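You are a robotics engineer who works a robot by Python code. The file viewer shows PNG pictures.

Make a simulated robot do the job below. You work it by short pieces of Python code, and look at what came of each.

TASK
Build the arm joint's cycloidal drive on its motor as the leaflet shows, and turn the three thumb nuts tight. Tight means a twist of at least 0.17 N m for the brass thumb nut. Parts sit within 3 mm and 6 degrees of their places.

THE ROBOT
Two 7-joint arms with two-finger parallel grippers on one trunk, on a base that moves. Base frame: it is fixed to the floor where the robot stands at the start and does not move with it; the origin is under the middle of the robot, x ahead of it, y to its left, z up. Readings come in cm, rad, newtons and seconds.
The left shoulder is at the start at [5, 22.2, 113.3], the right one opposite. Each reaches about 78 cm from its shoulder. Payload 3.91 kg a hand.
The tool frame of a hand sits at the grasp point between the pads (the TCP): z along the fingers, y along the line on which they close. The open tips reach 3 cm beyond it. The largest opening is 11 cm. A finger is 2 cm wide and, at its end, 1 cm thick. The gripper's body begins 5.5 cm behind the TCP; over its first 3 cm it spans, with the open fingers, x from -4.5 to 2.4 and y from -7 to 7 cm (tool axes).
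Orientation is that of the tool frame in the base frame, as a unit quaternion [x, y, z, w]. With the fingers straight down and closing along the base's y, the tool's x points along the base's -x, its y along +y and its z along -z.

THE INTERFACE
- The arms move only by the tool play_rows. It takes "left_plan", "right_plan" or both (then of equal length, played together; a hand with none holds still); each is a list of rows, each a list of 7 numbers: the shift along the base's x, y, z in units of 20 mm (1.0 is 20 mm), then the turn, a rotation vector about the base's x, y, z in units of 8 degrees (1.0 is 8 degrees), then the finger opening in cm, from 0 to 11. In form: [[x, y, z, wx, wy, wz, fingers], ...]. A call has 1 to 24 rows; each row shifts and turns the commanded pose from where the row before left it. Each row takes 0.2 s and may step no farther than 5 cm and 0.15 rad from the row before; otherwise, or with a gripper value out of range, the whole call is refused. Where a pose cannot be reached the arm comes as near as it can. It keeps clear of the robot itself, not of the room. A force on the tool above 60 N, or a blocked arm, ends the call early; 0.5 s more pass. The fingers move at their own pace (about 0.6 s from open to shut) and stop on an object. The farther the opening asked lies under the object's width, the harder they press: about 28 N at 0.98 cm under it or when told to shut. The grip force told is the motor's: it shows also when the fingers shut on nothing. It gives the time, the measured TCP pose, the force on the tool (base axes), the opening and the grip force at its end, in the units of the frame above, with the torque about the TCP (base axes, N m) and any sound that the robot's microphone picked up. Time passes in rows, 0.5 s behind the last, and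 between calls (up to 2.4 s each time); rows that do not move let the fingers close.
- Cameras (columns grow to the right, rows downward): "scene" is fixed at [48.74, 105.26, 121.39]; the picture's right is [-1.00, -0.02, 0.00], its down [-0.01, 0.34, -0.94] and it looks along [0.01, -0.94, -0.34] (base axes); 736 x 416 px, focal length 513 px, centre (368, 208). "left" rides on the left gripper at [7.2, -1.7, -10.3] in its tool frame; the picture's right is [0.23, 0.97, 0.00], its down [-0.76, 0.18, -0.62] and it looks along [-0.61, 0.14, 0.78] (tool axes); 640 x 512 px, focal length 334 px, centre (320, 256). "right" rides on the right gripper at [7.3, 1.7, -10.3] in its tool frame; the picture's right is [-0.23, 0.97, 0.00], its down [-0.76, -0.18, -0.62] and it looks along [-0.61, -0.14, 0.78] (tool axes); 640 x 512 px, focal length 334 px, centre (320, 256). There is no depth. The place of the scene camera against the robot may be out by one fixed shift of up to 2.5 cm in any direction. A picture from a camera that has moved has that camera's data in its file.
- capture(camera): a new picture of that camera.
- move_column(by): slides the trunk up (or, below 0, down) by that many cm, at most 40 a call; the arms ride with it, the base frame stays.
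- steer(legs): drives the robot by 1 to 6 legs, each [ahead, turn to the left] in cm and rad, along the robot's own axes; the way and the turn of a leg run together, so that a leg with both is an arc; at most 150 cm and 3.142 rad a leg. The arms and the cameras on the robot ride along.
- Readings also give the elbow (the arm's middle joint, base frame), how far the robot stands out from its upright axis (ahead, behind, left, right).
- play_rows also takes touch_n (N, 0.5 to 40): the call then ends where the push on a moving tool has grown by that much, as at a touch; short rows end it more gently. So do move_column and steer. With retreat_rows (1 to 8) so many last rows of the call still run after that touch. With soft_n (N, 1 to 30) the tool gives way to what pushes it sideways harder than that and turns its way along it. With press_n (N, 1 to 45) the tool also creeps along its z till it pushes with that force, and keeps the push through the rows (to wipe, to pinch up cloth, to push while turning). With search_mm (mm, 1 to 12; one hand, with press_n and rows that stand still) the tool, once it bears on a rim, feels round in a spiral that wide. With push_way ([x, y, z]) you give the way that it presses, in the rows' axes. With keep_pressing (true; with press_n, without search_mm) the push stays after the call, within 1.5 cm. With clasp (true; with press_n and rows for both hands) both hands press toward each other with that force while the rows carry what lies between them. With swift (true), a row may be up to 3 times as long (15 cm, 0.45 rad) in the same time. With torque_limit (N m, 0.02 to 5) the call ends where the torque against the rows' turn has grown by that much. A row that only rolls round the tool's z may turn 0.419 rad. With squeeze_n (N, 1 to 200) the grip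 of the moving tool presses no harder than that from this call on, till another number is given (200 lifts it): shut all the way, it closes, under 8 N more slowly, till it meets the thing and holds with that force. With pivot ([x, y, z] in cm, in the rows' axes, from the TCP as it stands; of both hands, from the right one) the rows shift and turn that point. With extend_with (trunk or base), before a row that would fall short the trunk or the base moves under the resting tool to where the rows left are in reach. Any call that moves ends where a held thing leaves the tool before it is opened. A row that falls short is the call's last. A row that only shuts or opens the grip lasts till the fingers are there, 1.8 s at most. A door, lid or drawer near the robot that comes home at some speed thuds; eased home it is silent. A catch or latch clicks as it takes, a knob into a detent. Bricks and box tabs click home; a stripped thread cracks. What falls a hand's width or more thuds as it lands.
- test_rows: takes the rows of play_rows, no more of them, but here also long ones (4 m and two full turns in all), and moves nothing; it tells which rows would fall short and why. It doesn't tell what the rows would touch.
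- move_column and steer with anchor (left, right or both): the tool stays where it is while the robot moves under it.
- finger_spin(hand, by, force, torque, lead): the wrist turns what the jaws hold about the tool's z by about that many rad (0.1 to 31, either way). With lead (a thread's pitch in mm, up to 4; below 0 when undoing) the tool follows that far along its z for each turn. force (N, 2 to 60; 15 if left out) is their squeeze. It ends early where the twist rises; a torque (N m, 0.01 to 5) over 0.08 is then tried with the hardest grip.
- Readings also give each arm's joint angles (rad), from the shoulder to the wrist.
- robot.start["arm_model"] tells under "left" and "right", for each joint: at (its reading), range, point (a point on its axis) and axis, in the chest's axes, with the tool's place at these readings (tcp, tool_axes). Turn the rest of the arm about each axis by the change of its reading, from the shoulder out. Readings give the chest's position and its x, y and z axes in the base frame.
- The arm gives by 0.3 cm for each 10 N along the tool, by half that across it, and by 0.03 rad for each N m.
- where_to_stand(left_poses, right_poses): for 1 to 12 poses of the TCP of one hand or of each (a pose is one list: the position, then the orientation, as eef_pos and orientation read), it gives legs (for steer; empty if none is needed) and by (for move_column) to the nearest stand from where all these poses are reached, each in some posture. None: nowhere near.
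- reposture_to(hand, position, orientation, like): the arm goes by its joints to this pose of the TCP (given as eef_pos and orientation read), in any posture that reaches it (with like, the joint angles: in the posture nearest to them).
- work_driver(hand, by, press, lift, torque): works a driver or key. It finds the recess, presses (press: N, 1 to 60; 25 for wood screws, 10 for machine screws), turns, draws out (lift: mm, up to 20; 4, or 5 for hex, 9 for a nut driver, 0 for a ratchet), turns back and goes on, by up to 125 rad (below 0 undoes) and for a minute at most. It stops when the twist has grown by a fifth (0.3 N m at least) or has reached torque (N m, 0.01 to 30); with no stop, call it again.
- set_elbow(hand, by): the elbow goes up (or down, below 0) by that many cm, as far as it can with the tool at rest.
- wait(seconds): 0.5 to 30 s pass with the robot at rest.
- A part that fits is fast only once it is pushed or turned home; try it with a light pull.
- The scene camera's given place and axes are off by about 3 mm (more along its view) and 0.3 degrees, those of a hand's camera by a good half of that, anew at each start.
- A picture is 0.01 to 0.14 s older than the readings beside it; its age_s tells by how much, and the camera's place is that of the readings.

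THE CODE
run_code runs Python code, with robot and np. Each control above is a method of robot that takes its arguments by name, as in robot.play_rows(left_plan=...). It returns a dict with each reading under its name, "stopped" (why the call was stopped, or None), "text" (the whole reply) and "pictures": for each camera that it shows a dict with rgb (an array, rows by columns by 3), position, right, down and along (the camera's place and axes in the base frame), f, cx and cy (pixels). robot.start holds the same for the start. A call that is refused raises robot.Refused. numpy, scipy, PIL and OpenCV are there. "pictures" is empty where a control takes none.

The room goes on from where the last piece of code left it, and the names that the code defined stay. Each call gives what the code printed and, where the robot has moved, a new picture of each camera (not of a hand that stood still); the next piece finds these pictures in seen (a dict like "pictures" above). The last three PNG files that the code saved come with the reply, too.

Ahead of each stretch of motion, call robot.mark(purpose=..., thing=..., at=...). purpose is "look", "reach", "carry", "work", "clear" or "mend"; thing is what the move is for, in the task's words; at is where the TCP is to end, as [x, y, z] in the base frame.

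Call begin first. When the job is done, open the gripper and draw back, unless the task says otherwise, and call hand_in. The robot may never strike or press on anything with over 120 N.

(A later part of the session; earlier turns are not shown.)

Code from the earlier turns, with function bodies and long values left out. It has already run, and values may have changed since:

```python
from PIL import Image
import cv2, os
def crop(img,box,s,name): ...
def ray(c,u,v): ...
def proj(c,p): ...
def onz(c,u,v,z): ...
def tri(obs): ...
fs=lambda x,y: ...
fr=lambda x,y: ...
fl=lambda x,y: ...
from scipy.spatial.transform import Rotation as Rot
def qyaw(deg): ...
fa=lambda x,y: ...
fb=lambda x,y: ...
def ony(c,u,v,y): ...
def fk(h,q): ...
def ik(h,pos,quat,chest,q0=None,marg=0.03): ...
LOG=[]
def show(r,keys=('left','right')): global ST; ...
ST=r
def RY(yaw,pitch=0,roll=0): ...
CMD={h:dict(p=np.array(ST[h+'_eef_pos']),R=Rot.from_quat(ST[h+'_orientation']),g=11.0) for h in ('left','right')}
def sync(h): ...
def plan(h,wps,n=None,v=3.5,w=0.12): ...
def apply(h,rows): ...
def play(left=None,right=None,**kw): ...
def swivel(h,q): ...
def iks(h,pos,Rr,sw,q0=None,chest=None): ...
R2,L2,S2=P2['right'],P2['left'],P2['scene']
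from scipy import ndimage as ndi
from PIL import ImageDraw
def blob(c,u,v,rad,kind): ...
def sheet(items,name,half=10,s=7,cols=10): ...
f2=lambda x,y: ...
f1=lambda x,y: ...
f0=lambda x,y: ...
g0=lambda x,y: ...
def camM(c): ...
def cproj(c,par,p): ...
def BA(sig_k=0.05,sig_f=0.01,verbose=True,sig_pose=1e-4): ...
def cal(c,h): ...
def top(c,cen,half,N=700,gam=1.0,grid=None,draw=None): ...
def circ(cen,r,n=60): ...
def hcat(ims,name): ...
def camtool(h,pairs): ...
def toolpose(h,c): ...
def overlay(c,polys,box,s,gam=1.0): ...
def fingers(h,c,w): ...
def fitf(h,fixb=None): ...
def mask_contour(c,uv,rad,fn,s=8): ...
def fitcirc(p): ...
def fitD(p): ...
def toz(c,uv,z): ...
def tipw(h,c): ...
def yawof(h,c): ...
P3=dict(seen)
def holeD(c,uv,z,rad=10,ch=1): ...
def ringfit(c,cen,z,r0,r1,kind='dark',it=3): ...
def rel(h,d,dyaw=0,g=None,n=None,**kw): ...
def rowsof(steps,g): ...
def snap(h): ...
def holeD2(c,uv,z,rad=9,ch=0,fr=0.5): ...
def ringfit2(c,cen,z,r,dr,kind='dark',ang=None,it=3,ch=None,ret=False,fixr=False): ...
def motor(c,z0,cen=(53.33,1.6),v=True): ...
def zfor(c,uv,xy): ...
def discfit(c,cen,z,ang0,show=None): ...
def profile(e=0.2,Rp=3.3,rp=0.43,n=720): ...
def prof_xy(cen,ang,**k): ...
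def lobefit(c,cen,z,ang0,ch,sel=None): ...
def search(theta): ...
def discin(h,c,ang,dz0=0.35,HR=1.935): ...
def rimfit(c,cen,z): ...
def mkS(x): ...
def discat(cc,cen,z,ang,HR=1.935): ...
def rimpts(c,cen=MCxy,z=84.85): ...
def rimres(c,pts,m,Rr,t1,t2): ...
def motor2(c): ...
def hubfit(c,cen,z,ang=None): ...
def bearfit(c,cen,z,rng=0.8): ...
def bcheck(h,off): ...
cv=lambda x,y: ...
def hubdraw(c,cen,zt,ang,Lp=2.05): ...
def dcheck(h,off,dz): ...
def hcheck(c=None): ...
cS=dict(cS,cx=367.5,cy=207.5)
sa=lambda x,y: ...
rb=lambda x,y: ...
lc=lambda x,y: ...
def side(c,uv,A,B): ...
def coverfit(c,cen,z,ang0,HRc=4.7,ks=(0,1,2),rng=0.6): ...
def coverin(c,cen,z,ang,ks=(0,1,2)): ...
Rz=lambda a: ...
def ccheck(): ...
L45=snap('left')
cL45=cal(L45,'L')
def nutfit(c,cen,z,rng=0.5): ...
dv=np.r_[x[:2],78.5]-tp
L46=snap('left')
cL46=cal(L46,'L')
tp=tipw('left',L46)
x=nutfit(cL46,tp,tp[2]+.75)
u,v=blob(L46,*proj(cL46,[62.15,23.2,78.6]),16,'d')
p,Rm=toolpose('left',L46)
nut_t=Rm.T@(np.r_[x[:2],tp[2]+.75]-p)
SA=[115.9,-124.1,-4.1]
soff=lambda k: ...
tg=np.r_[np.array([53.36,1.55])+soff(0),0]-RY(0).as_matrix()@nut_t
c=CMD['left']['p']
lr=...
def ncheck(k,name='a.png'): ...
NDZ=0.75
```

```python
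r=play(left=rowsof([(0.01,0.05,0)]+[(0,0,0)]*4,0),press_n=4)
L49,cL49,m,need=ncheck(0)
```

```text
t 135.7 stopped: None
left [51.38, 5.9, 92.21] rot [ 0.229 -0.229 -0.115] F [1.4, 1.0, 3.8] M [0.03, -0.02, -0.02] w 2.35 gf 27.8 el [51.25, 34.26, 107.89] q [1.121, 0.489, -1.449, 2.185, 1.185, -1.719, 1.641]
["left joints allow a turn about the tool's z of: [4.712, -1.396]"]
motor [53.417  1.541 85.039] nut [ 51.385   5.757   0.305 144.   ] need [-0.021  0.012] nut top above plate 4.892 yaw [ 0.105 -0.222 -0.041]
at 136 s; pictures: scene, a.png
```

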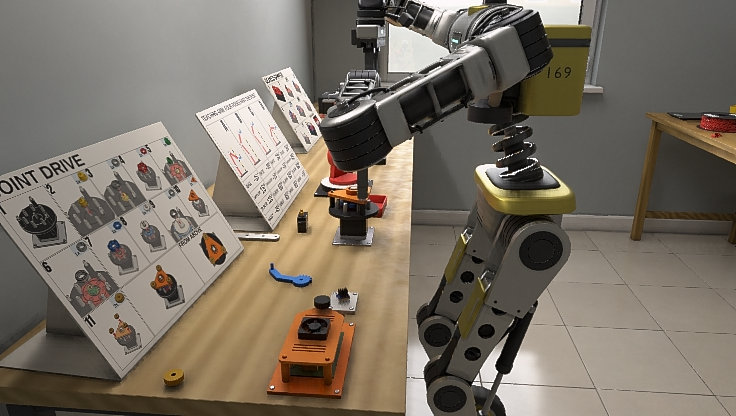

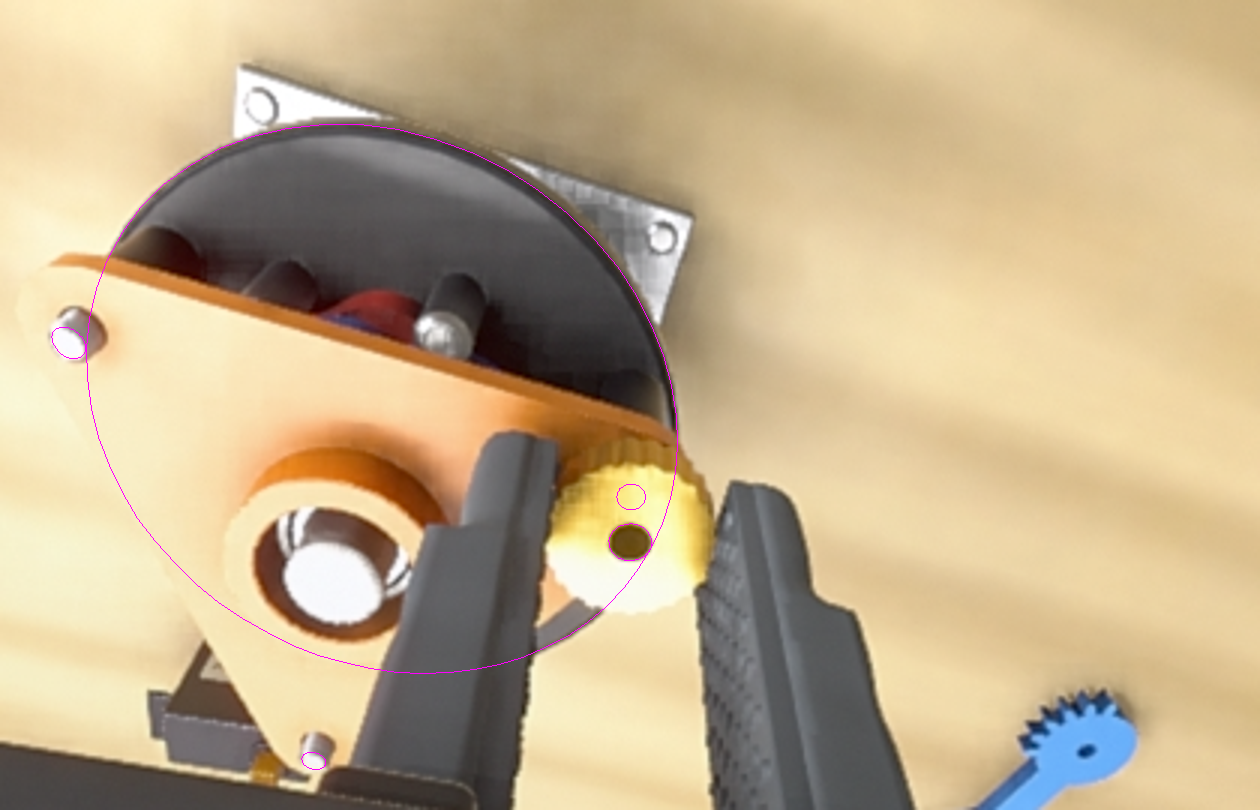

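```python
robot.mark(purpose='work',thing='first thumb nut',at=[51.35,5.9,91.7])
rows=[[0,0,0,0,0,-a/8,0] for a in [12,20,22,22,22,22,22,20,12,6]]
r=play(left=rows,press_n=3,torque_limit=0.15)
L50,cL50,m,need=ncheck(0); overlay(L50,[],(100,20,640,330),2,.8).save('a.png')
```

```text
t 138.3 stopped: None
left [51.39, 5.92, 92.16] rot [  0.229  -0.114 179.771] F [2.7, -0.4, 3.0] M [0.05, 0.04, 0.06] w 2.35 gf 28.2 el [53.55, 34.91, 113.93] q [1.388, 0.496, -1.707, 2.185, 1.312, -1.478, -1.435]
["left joints allow a turn about the tool's z of: [1.571, -4.538]"]
motor [53.594  1.713 85.164] nut [ 51.531   5.963   0.315 139.   ] need [ 0.01  -0.022] nut top above plate 4.726 yaw [  0.237  -0.263 179.735]
at 138 s; pictures: scene, left, a.png
```

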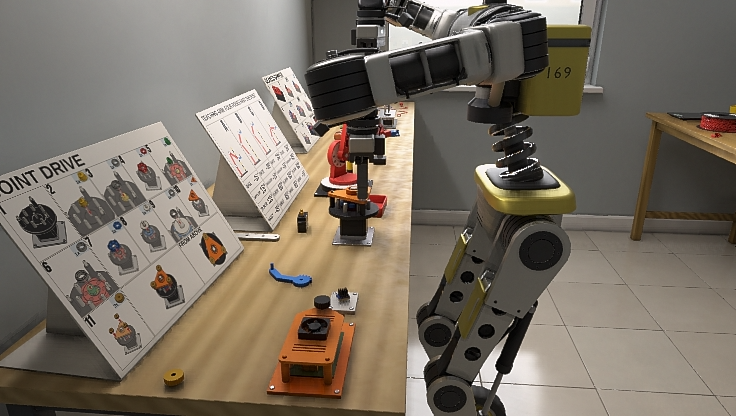

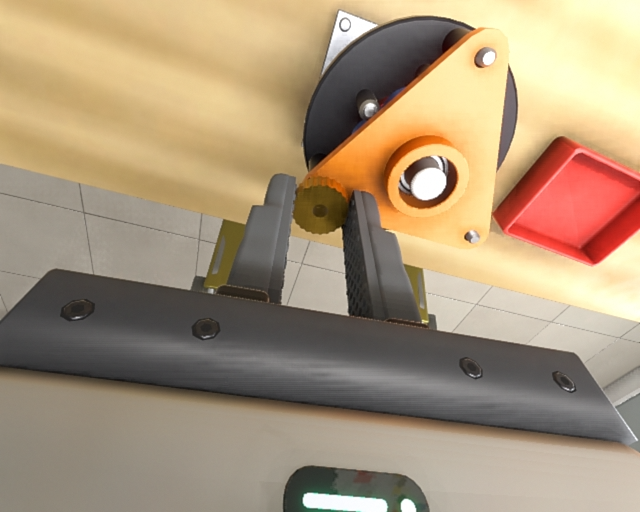

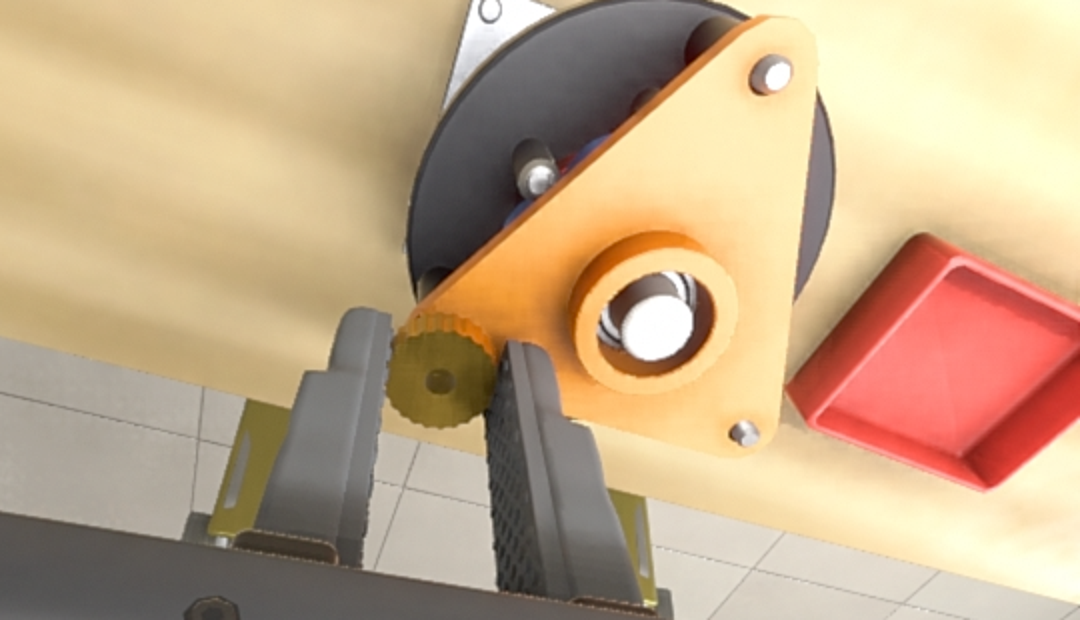

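```python
r=robot.finger_spin(hand='left',by=31,force=15,torque=0.24,lead=1.0); show(r,['left']); print(r['text']); sync('left'); CMD['left']['g']=r['left_gripper_width']
L51=snap('left'); cL51=cal(L51,'L'); m=motor2(cL51); print(m,tipw('left',L51)-m)
def nutz(cc,m,k):
    """height of a nut's top above the plate, from its bore on the stud's axis"""
    xy=m[:2]+soff(k); x=nutfit(cc,xy,m[2]+4.5,0.5); P_=zfor(cc,proj(cc,[x[0],x[1],m[2]+4.5]),xy); return P_-np.r_[xy,m[2]],x
print(nutz(cL51,m,0),'before',nutz(cL49,motor2(cL49),0),nutz(cL50,motor2(cL50),0))
overlay(dict(cS,rgb=snap('scene')['rgb']),[],(325,170,385,225),16).save('b.png')
```

```text
t 202.6 stopped: None
left [51.37, 5.75, 91.77] rot [  0.293  -0.214 109.217] F [-0.2, 0.2, -0.5] M [0.02, 0.01, -0.03] w 3.78 gf 0.1 el [53.16, 34.34, 112.34] q [1.311, 0.492, -1.642, 2.175, 1.278, -1.545, -2.681]
clock: 202.6
left_eef_pos: [51.37, 5.75, 91.77]
left_orientation: [0.815, -0.579, -0.003, 0.001]
left_force: [-0.2, 0.2, -0.5]
left_mean force: [0.05, 0.01, 0.28]
left_moment: [0.02, 0.01, -0.03]
left_gripper_width: 3.78
left_finger_force: 0.1
left_joint angles: [1.311, 0.492, -1.642, 2.175, 1.278, -1.545, -2.681]
left_elbow: [53.16, 34.34, 112.34]
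right_eef_pos: [50.04, -18.19, 111.82]
right_orientation: [0.09, 0.996, 0.0, 0.001]
right_force: [0.2, -0.3, -0.1]
right_mean force: [-0.17, -0.08, -0.03]
right_moment: [0.0, 0.01, 0.04]
right_gripper_width: 3.07
right_finger_force: 0.0
right_joint angles: [1.962, 0.986, -1.491, 2.36, -1.129, 1.698, -1.552]
right_elbow: [43.29, -45.89, 126.46]
trunk travel left (down, up): [-43.5, 4.7]
robot x, y, heading: [21.88, -0.17, 0.003]
stands out: [37.6, 29.3, 40.2, 51.9]
chest position: [21.96, 0.12, 119.25]
chest axes: [[1.0, 0.0, 0.0], [0.0, 1.0, 0.0], [0.0, 0.0, 1.0]]
fingers rolled: 20.071
strokes: 7
[53.549  1.526 85.207] [-2.09   4.238  3.683]
(array([0.045, 0.028, 4.476]), array([ 51.549,   5.77 ,   0.316, 144.   ])) before (array([ 0.004, -0.016,  4.922]), array([ 51.614,   5.81 ,   0.314, 144.   ])) (array([-0.005,  0.023,  4.735]), array([ 51.397,   5.932,   0.321, 137.   ]))
at 203 s; pictures: scene, left, b.png
```

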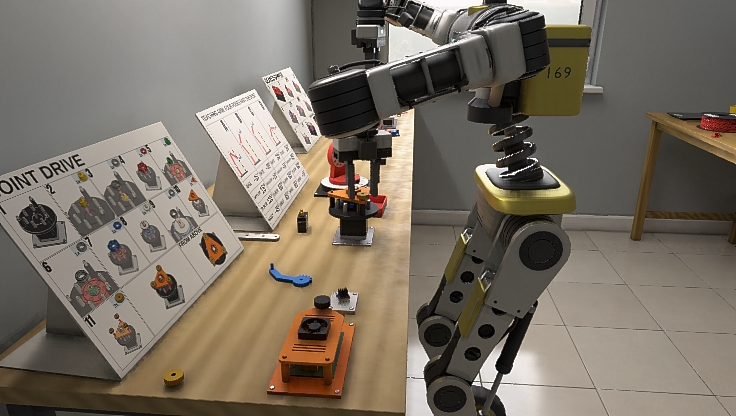

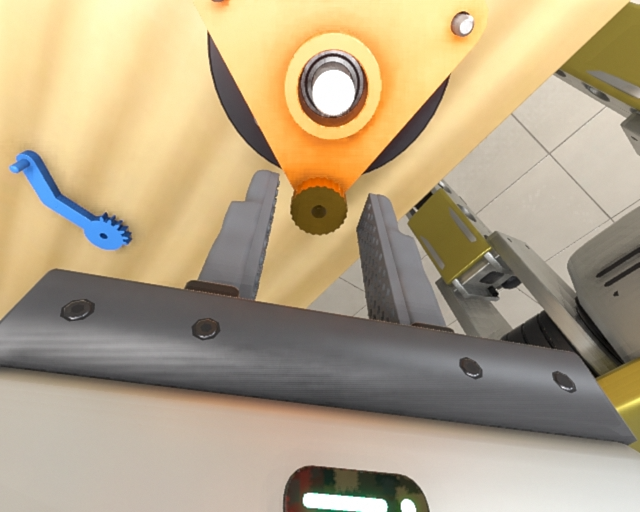

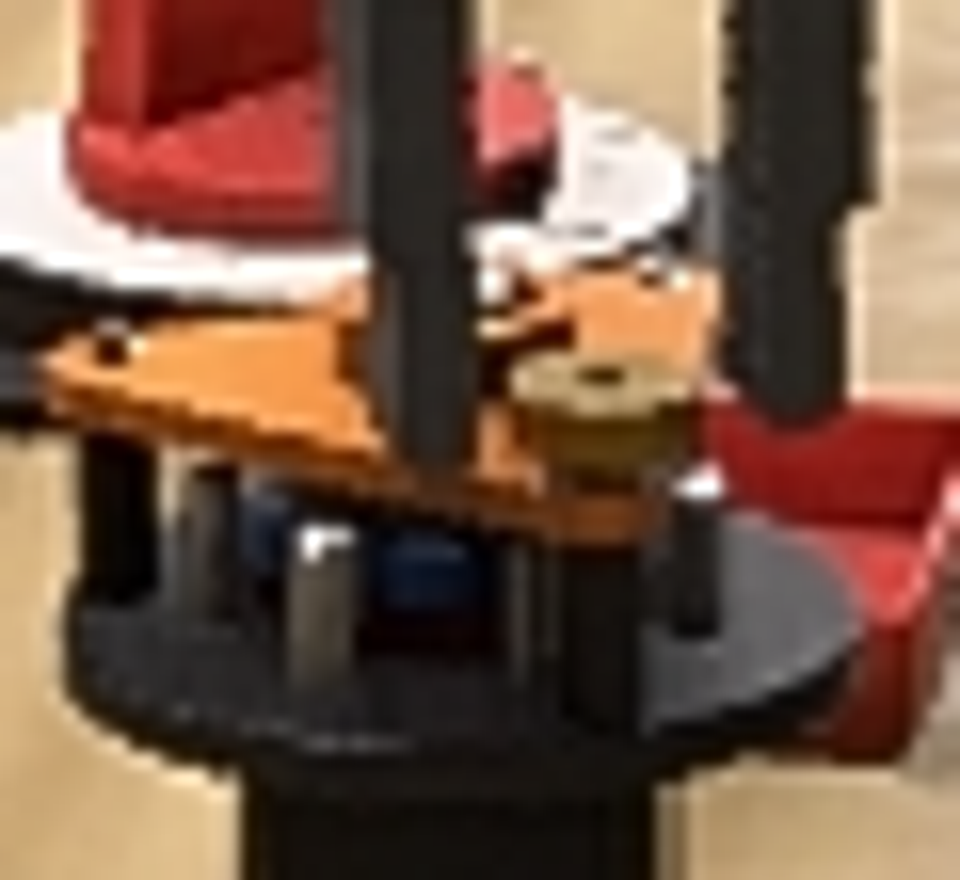

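```python
def spin(by=31,torque=0.24):
    r=robot.finger_spin(hand='left',by=by,force=15,torque=torque,lead=1.0); show(r,['left'])
    print([l for l in r['text'].split('\n') if not any(l.startswith(k) for k in ('clock','left_','right_','trunk','robot x','stands','chest'))]); sync('left'); CMD['left']['g']=r['left_gripper_width']; return r
r=spin(15)
L52=snap('left'); cL52=cal(L52,'L'); m=motor2(cL52); print(m,tipw('left',L52)-m,nutz(cL52,m,0))
overlay(dict(cS,rgb=snap('scene')['rgb']),[],(325,170,385,225),16).save('b.png')
```

```text
t 235.0 stopped: it turns too hard, or the strokes slip, at about 0.21 N m
left [51.43, 5.91, 91.65] rot [ -0.252  -0.234 -85.703] F [-0.6, 0.3, 0.2] M [0.03, -0.01, 0.03] w 3.76 gf 0.1 el [49.93, 34.27, 104.45] q [0.977, 0.476, -1.323, 2.182, 1.11, -1.815, 0.082]
['fingers rolled: 3.194', 'strokes: 4', 'stopped: it turns too hard, or the strokes slip, at about 0.21 N m']
[53.339  1.822 85.207] [-1.909  4.044  3.584] (array([0.053, 0.016, 4.732]), array([ 51.38 ,   5.931,   0.299, 144.   ]))
at 235 s; pictures: scene, left, b.png
```

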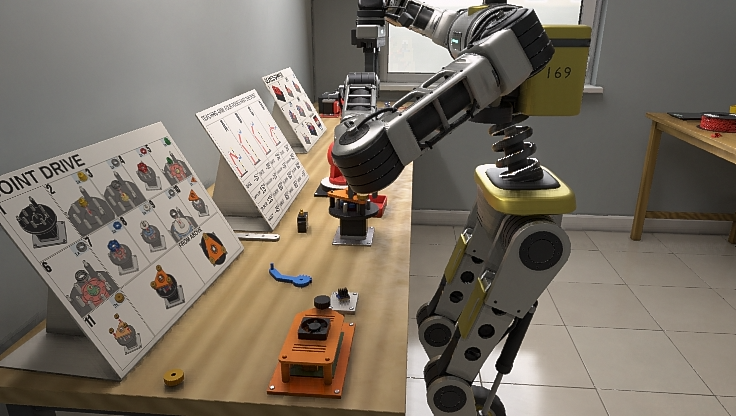

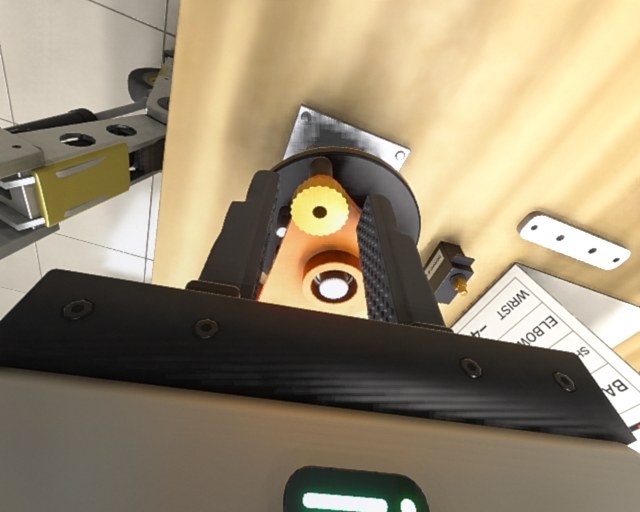

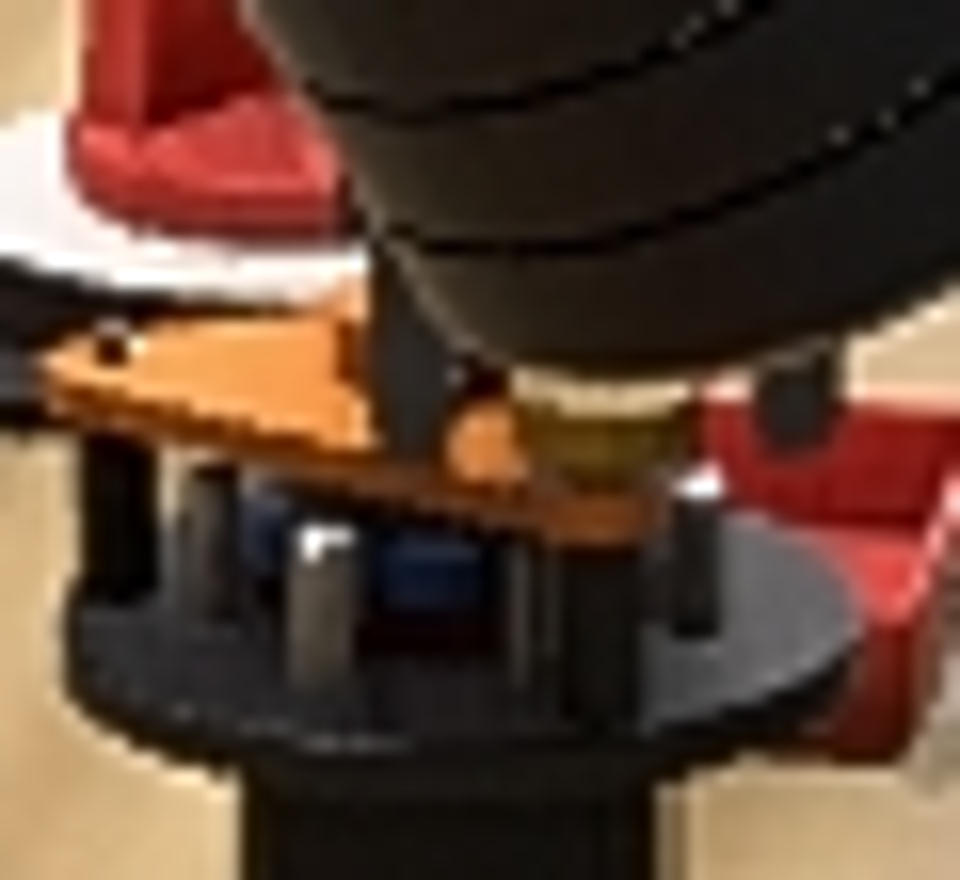

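```python
m0=np.array([robot.capture(camera='left').get('left_moment',[np.nan]*3) for i in range(3)]); print(m0)
r=play(left=rowsof([(0,0,0)]*2,0)); La=snap('left'); y0=yawof('left',La)[2]
r=play(left=[[0,0,0,0,0,-1.5/8,0]]*14,torque_limit=0.25)
Lb=snap('left'); print('turned',yawof('left',Lb)[2]-y0)
print([robot.capture(camera='left').get('left_moment') for i in range(4)])
ims=[]
for c in (La,Lb):
    cc=cal(c,'L'); tp=tipw('left',c); x=nutfit(cc,tp,tp[2]+.8,.4); print(x[:2]-tp[:2]); ims.append(top(cc,[x[0],x[1],tp[2]+.8],1.6,draw=[circ(x,1.23)]))
hcat(ims,'a.png')
```

```text
[[nan nan nan]
 [nan nan nan]
 [nan nan nan]]
t 235.8 stopped: None
left [51.44, 5.92, 91.66] rot [ -0.252  -0.234 -85.865] F [-0.1, -0.7, 1.2] M [-0.01, -0.02, -0.03] w 2.37 gf 28.3 el [49.93, 34.27, 104.45] q [0.977, 0.476, -1.323, 2.182, 1.112, -1.815, 0.082]
["left joints allow a turn about the tool's z of: [3.142, -2.967]"]
t 239.7 stopped: None
left [51.46, 5.93, 91.65] rot [  -0.182   -0.436 -106.512] F [-0.4, -0.1, 0.1] M [0.01, -0.01, 0.2] w 2.36 gf 27.8 el [50.74, 34.71, 106.6] q [1.072, 0.496, -1.414, 2.18, 1.162, -1.735, -0.241]
["left joints allow a turn about the tool's z of: [2.793, -3.316]"]
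turned -20.65344279053852
[None, None, None, None]
[-0.034 -0.003]
[-0.039  0.003]
at 240 s; pictures: scene, left, a.png
```

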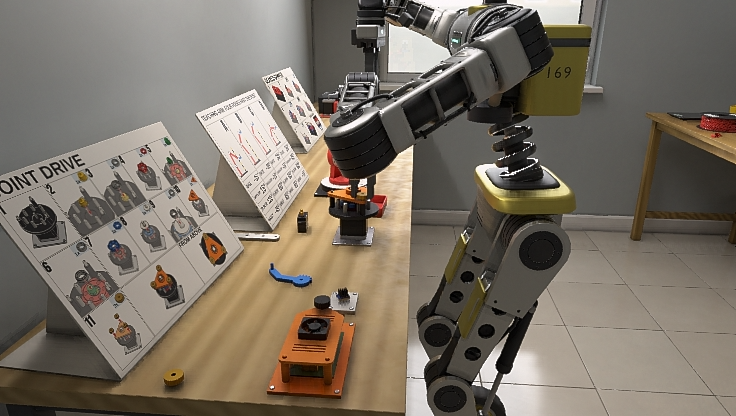

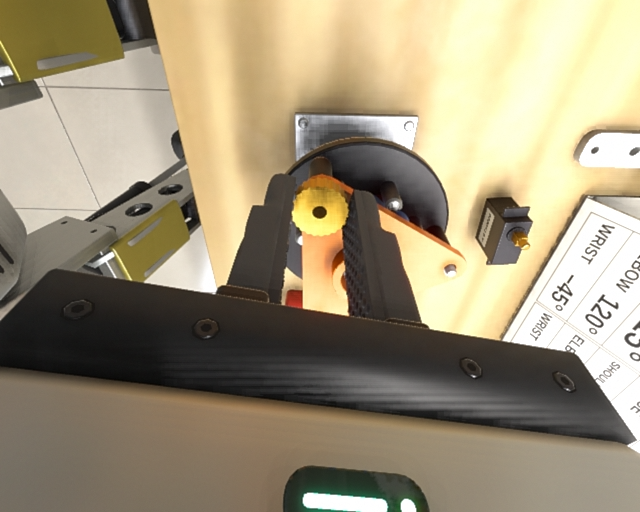

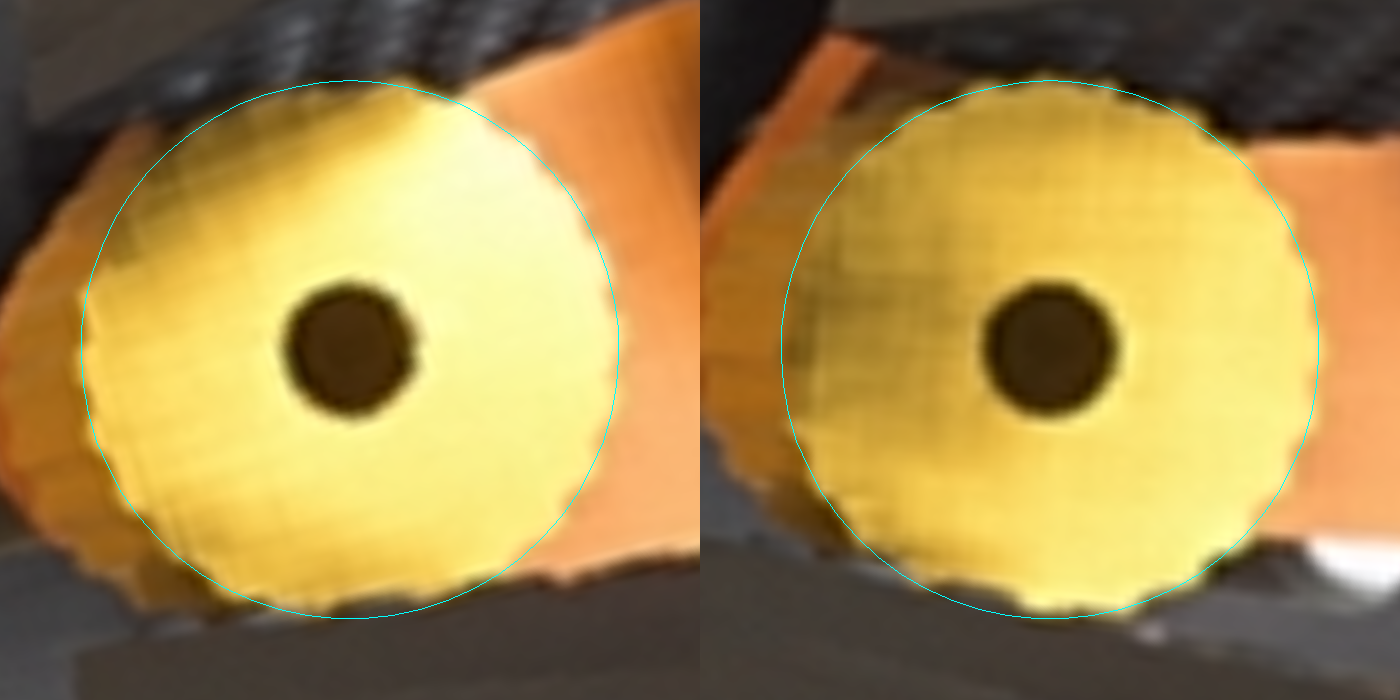

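```python
def knurl(c,dz=0.8,ang=None):
    cc=cal(c,'L'); tp=tipw('left',c); z=tp[2]+dz; x=nutfit(cc,tp,z,.4); yw=yawof('left',c)[2]
    t=np.radians(np.r_[np.arange(yw-40,yw+60,1.),np.arange(yw+140,yw+250,1.)]); rr=np.linspace(1.12,1.28,9)
    Pw=np.stack([x[0]+np.outer(np.cos(t),rr),x[1]+np.outer(np.sin(t),rr),np.full((len(t),9),z)],-1); uv=proj(cc,Pw).astype(np.float32)
    w=cv2.remap(c['rgb'][...,1].astype(np.float32),uv[...,0],uv[...,1],cv2.INTER_CUBIC).mean(1); out=[]
    for sl in (slice(0,100),slice(100,None)):
        v=w[sl]-ndi.gaussian_filter1d(w[sl],6); sp={n:(v*np.exp(-1j*n*t[sl])).mean() for n in range(18,37)}; nb=max(sp,key=lambda n:abs(sp[n]))
        out.append((nb,{n:(round(abs(sp[n]),1),round(float(-np.degrees(np.angle(sp[n]))/n%(360/n)),1)) for n in (24,26,28,30)}))
    return out
for c in (L52,La,Lb): print(round(yawof('left',c)[2],1),knurl(c))
r=robot.wait(seconds=0.5); print(r['left_moment'],r['left_force'])
```

```text
-85.7 [(24, {24: (np.float64(4.9), 3.7), 26: (np.float64(2.7), 11.6), 28: (np.float64(0.7), 10.2), 30: (np.float64(0.8), 5.5)}), (24, {24: (np.float64(10.3), 3.3), 26: (np.float64(4.7), 11.5), 28: (np.float64(2.0), 11.4), 30: (np.float64(0.8), 5.7)})]
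-85.7 [(24, {24: (np.float64(4.9), 3.8), 26: (np.float64(2.2), 12.0), 28: (np.float64(1.4), 10.9), 30: (np.float64(0.9), 6.3)}), (24, {24: (np.float64(5.3), 3.1), 26: (np.float64(3.2), 12.1), 28: (np.float64(0.4), 8.3), 30: (np.float64(0.6), 8.7)})]
-106.4 [(24, {24: (np.float64(5.7), 0.3), 26: (np.float64(3.2), 6.2), 28: (np.float64(1.1), 6.0), 30: (np.float64(1.4), 10.2)}), (28, {24: (np.float64(2.6), 14.3), 26: (np.float64(0.6), 9.1), 28: (np.float64(2.8), 5.6), 30: (np.float64(1.8), 11.9)})]
[-0.01, 0.0, 0.09] [-0.4, -1.1, 0.3]
at 240 s; pictures: scene
```

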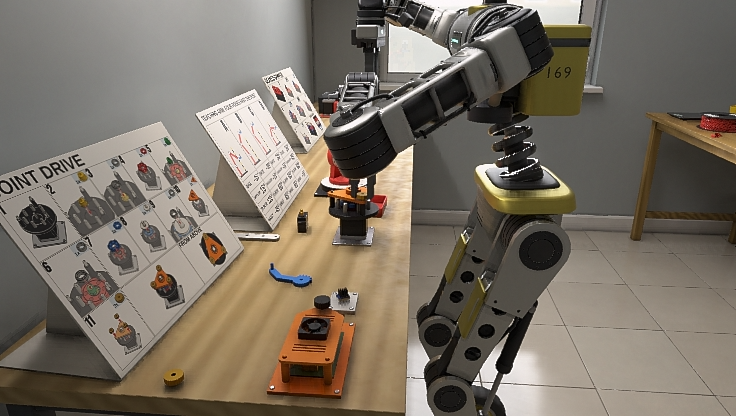

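```python
r=play(left=[[0,0,0,0,0,-3.5/8,0]]*2,torque_limit=0.25)
Lc=snap('left'); print(round(yawof('left',Lc)[2],1),knurl(Lc))
```

```text
t 240.9 stopped: None
left [51.47, 5.92, 91.65] rot [  -0.093   -0.35  -113.255] F [0.4, -1.1, 0.3] M [0.0, 0.0, 0.21] w 2.36 gf 28.1 el [51.16, 34.51, 107.03] q [1.086, 0.496, -1.428, 2.178, 1.169, -1.723, -0.358]
["left joints allow a turn about the tool's z of: [2.793, -3.491]"]
-113.3 [(24, {24: (np.float64(7.7), 8.5), 26: (np.float64(4.4), 12.8), 28: (np.float64(2.0), 0.0), 30: (np.float64(2.3), 3.6)}), (20, {24: (np.float64(4.1), 7.2), 26: (np.float64(1.7), 1.7), 28: (np.float64(3.1), 11.3), 30: (np.float64(2.1), 6.7)})]
at 241 s; pictures: scene, left
```

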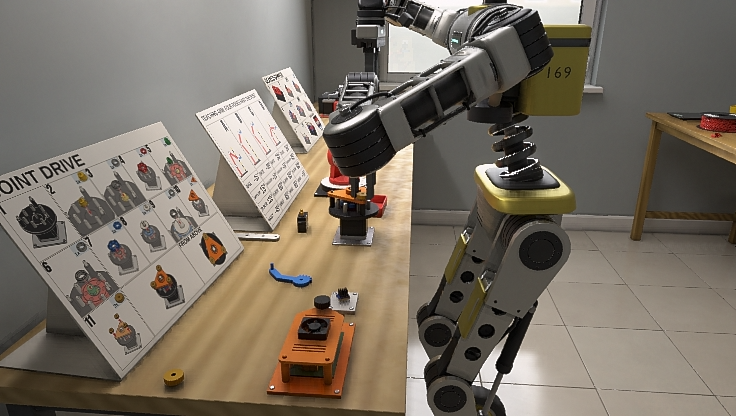

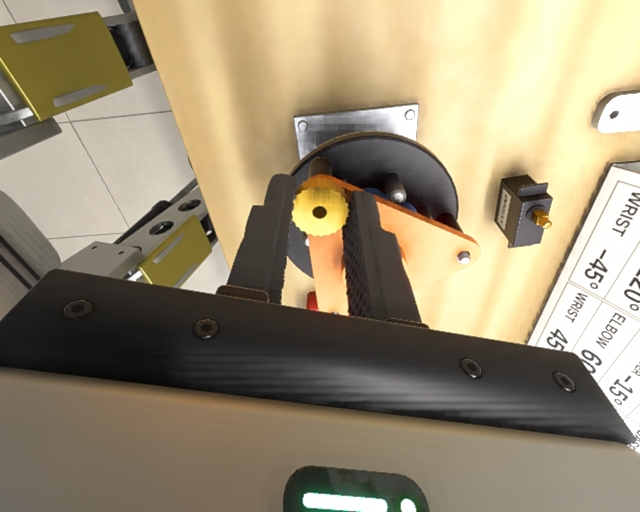

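```python
r=play(left=[[0,0,0,0,0,-5/8,0]]*5,torque_limit=0.28)
Ld=snap('left'); print(round(yawof('left',Ld)[2],1),knurl(Ld)[0])
```

```text
t 242.2 stopped: None
left [51.46, 5.89, 91.65] rot [   0.026   -0.255 -138.673] F [0.3, -0.4, 0.3] M [0.02, -0.01, 0.15] w 2.36 gf 28.0 el [51.41, 34.65, 108.03] q [1.134, 0.499, -1.477, 2.178, 1.192, -1.682, -0.78]
["left joints allow a turn about the tool's z of: [2.269, -3.84]"]
-138.4 (22, {24: (np.float64(4.7), 9.6), 26: (np.float64(3.7), 13.7), 28: (np.float64(1.2), 3.1), 30: (np.float64(1.1), 2.5)})
at 242 s; pictures: scene, left
```

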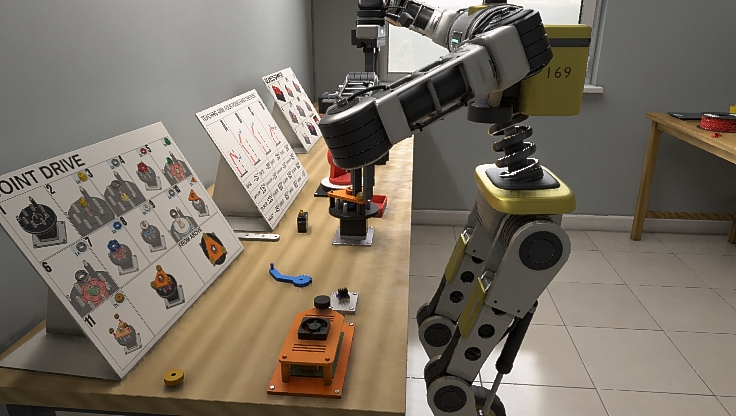

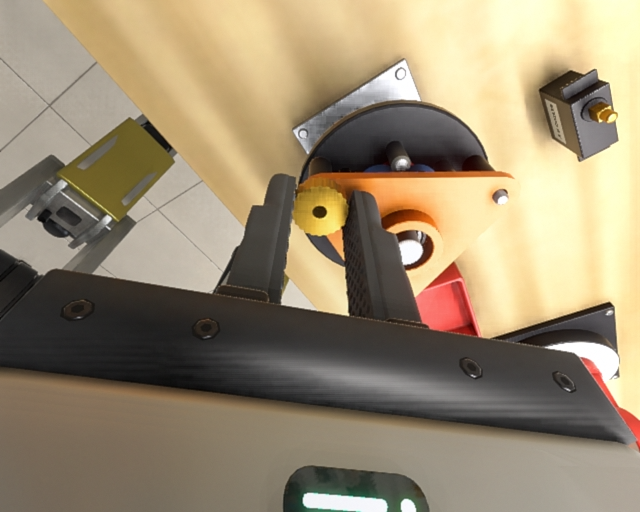

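```python
def unroll(c,dz=0.8):
    cc=cal(c,'L'); tp=tipw('left',c); z=tp[2]+dz; x=nutfit(cc,tp,z,.4)
    t=np.radians(np.arange(0,360,0.25)); rr=np.linspace(1.7,0.9,130)
    Pw=np.stack([x[0]+np.outer(rr,np.cos(t)),x[1]+np.outer(rr,np.sin(t)),np.full((len(rr),len(t)),z)],-1); uv=proj(cc,Pw).astype(np.float32)
    return cv2.remap(c['rgb'],uv[...,0],uv[...,1],cv2.INTER_CUBIC)
im=Image.fromarray(np.vstack([unroll(c) for c in (L52,La,Lb,Lc,Ld)])); d=ImageDraw.Draw(im)
for a in range(0,360,15):
    for k in range(5): d.line([a*4,k*130,a*4,k*130+25],fill=(0,255,255)); d.line([a*4,k*130+105,a*4,k*130+130],fill=(0,0,255))
    d.text((a*4+2,0),str(a),fill=(255,255,255))
im.save('a.png')
hcat([overlay(c,[],(285,170,355,245),5) for c in (La,Lb,Lc,Ld)],'b.png')
for r_ in LOG[-6:]: print(r_['clock'],r_['left_moment'],r_['left_gripper_width'],[l for l in r_['text'].split('\n') if 'sound' in l or 'hear' in l])
```

```text
202.6 [0.02, 0.01, -0.03] 3.78 []
235.0 [0.03, -0.01, 0.03] 3.76 []
235.8 [-0.01, -0.02, -0.03] 2.37 []
239.7 [0.01, -0.01, 0.2] 2.36 []
240.9 [0.0, 0.0, 0.21] 2.36 []
242.2 [0.02, -0.01, 0.15] 2.36 []
at 242 s; pictures: a.png, b.png
```

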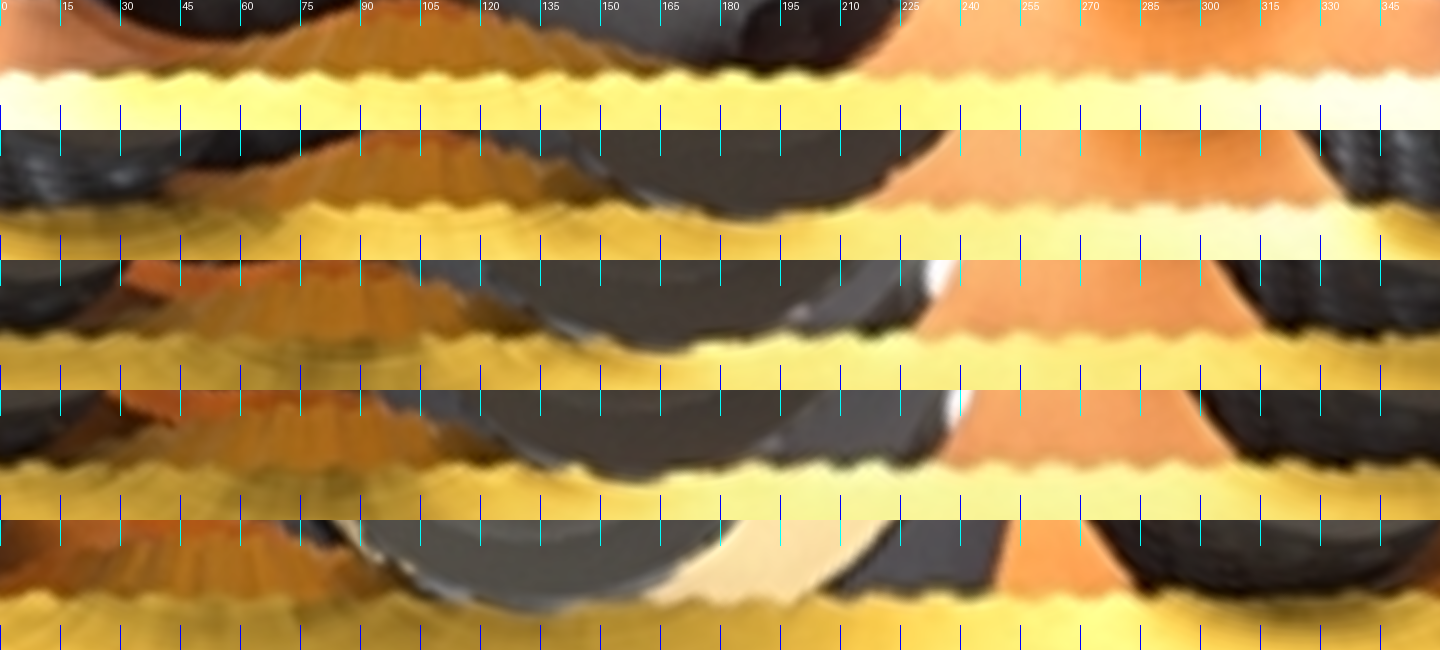

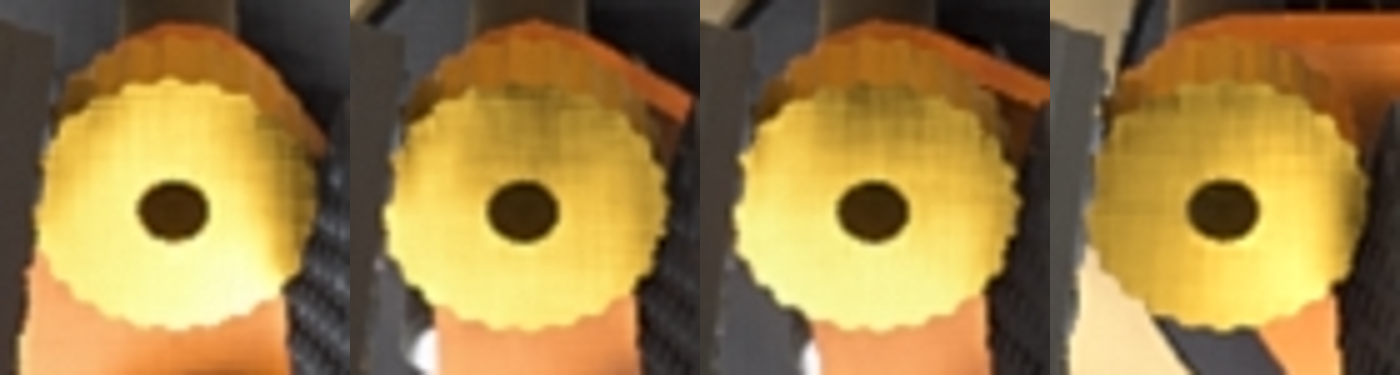

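```python
def armpts(st,h):
    p,Rm,pts=fk(h,st[h+'_joint angles']); A=np.array(st['chest axes']).T; o=np.array(st['chest position']); return o+A@p,A@Rm,[o+A@q for q in pts]
def cross(c,P_,d,half,step=1):
    d=np.array(d,float); d/=np.linalg.norm(d); out=[[P_-d*half,P_+d*half]]
    for k in np.arange(-half,half+.01,step): out.append([P_+d*k+[0,0,-.25],P_+d*k+[0,0,.25]])
    return out
S3=P3['scene']; stS2=LOG[1]; stS3=LOG[2]
ims=[]
for Sx,st,h in ((S2,stS2,'right'),(S3,stS3,'right'),(seen['scene'],LOG[-1],'left')):
    cc=dict(cS,rgb=Sx['rgb']); p,Rm,pts=armpts(st,h); w=pts[5]; uv=proj(cc,w).astype(int)
    ims.append(overlay(cc,cross(cc,w,[1,0,0],5)+[[p,w,pts[3]]],(uv[0]-40,max(uv[1]-60,0),uv[0]+40,max(uv[1]-60,0)+160),6,.6))
hcat(ims,'a.png')
cc=dict(cS,rgb=S2['rgb']); p,Rm,pts=armpts(stS2,'left'); w=pts[5]
overlay(cc,cross(cc,w,[1,0,0],5)+cross(cc,p+[0,0,8],[1,0,0],10)+[[p,w,pts[3]]],(300,110,500,380),5,.6).save('b.png'); print(p,w,pts[3])
```

```text
[49.75  51.251 86.059] [ 49.799  51.255 105.059] [ 25.125  51.157 120.038]
at 242 s; pictures: a.png, b.png
```

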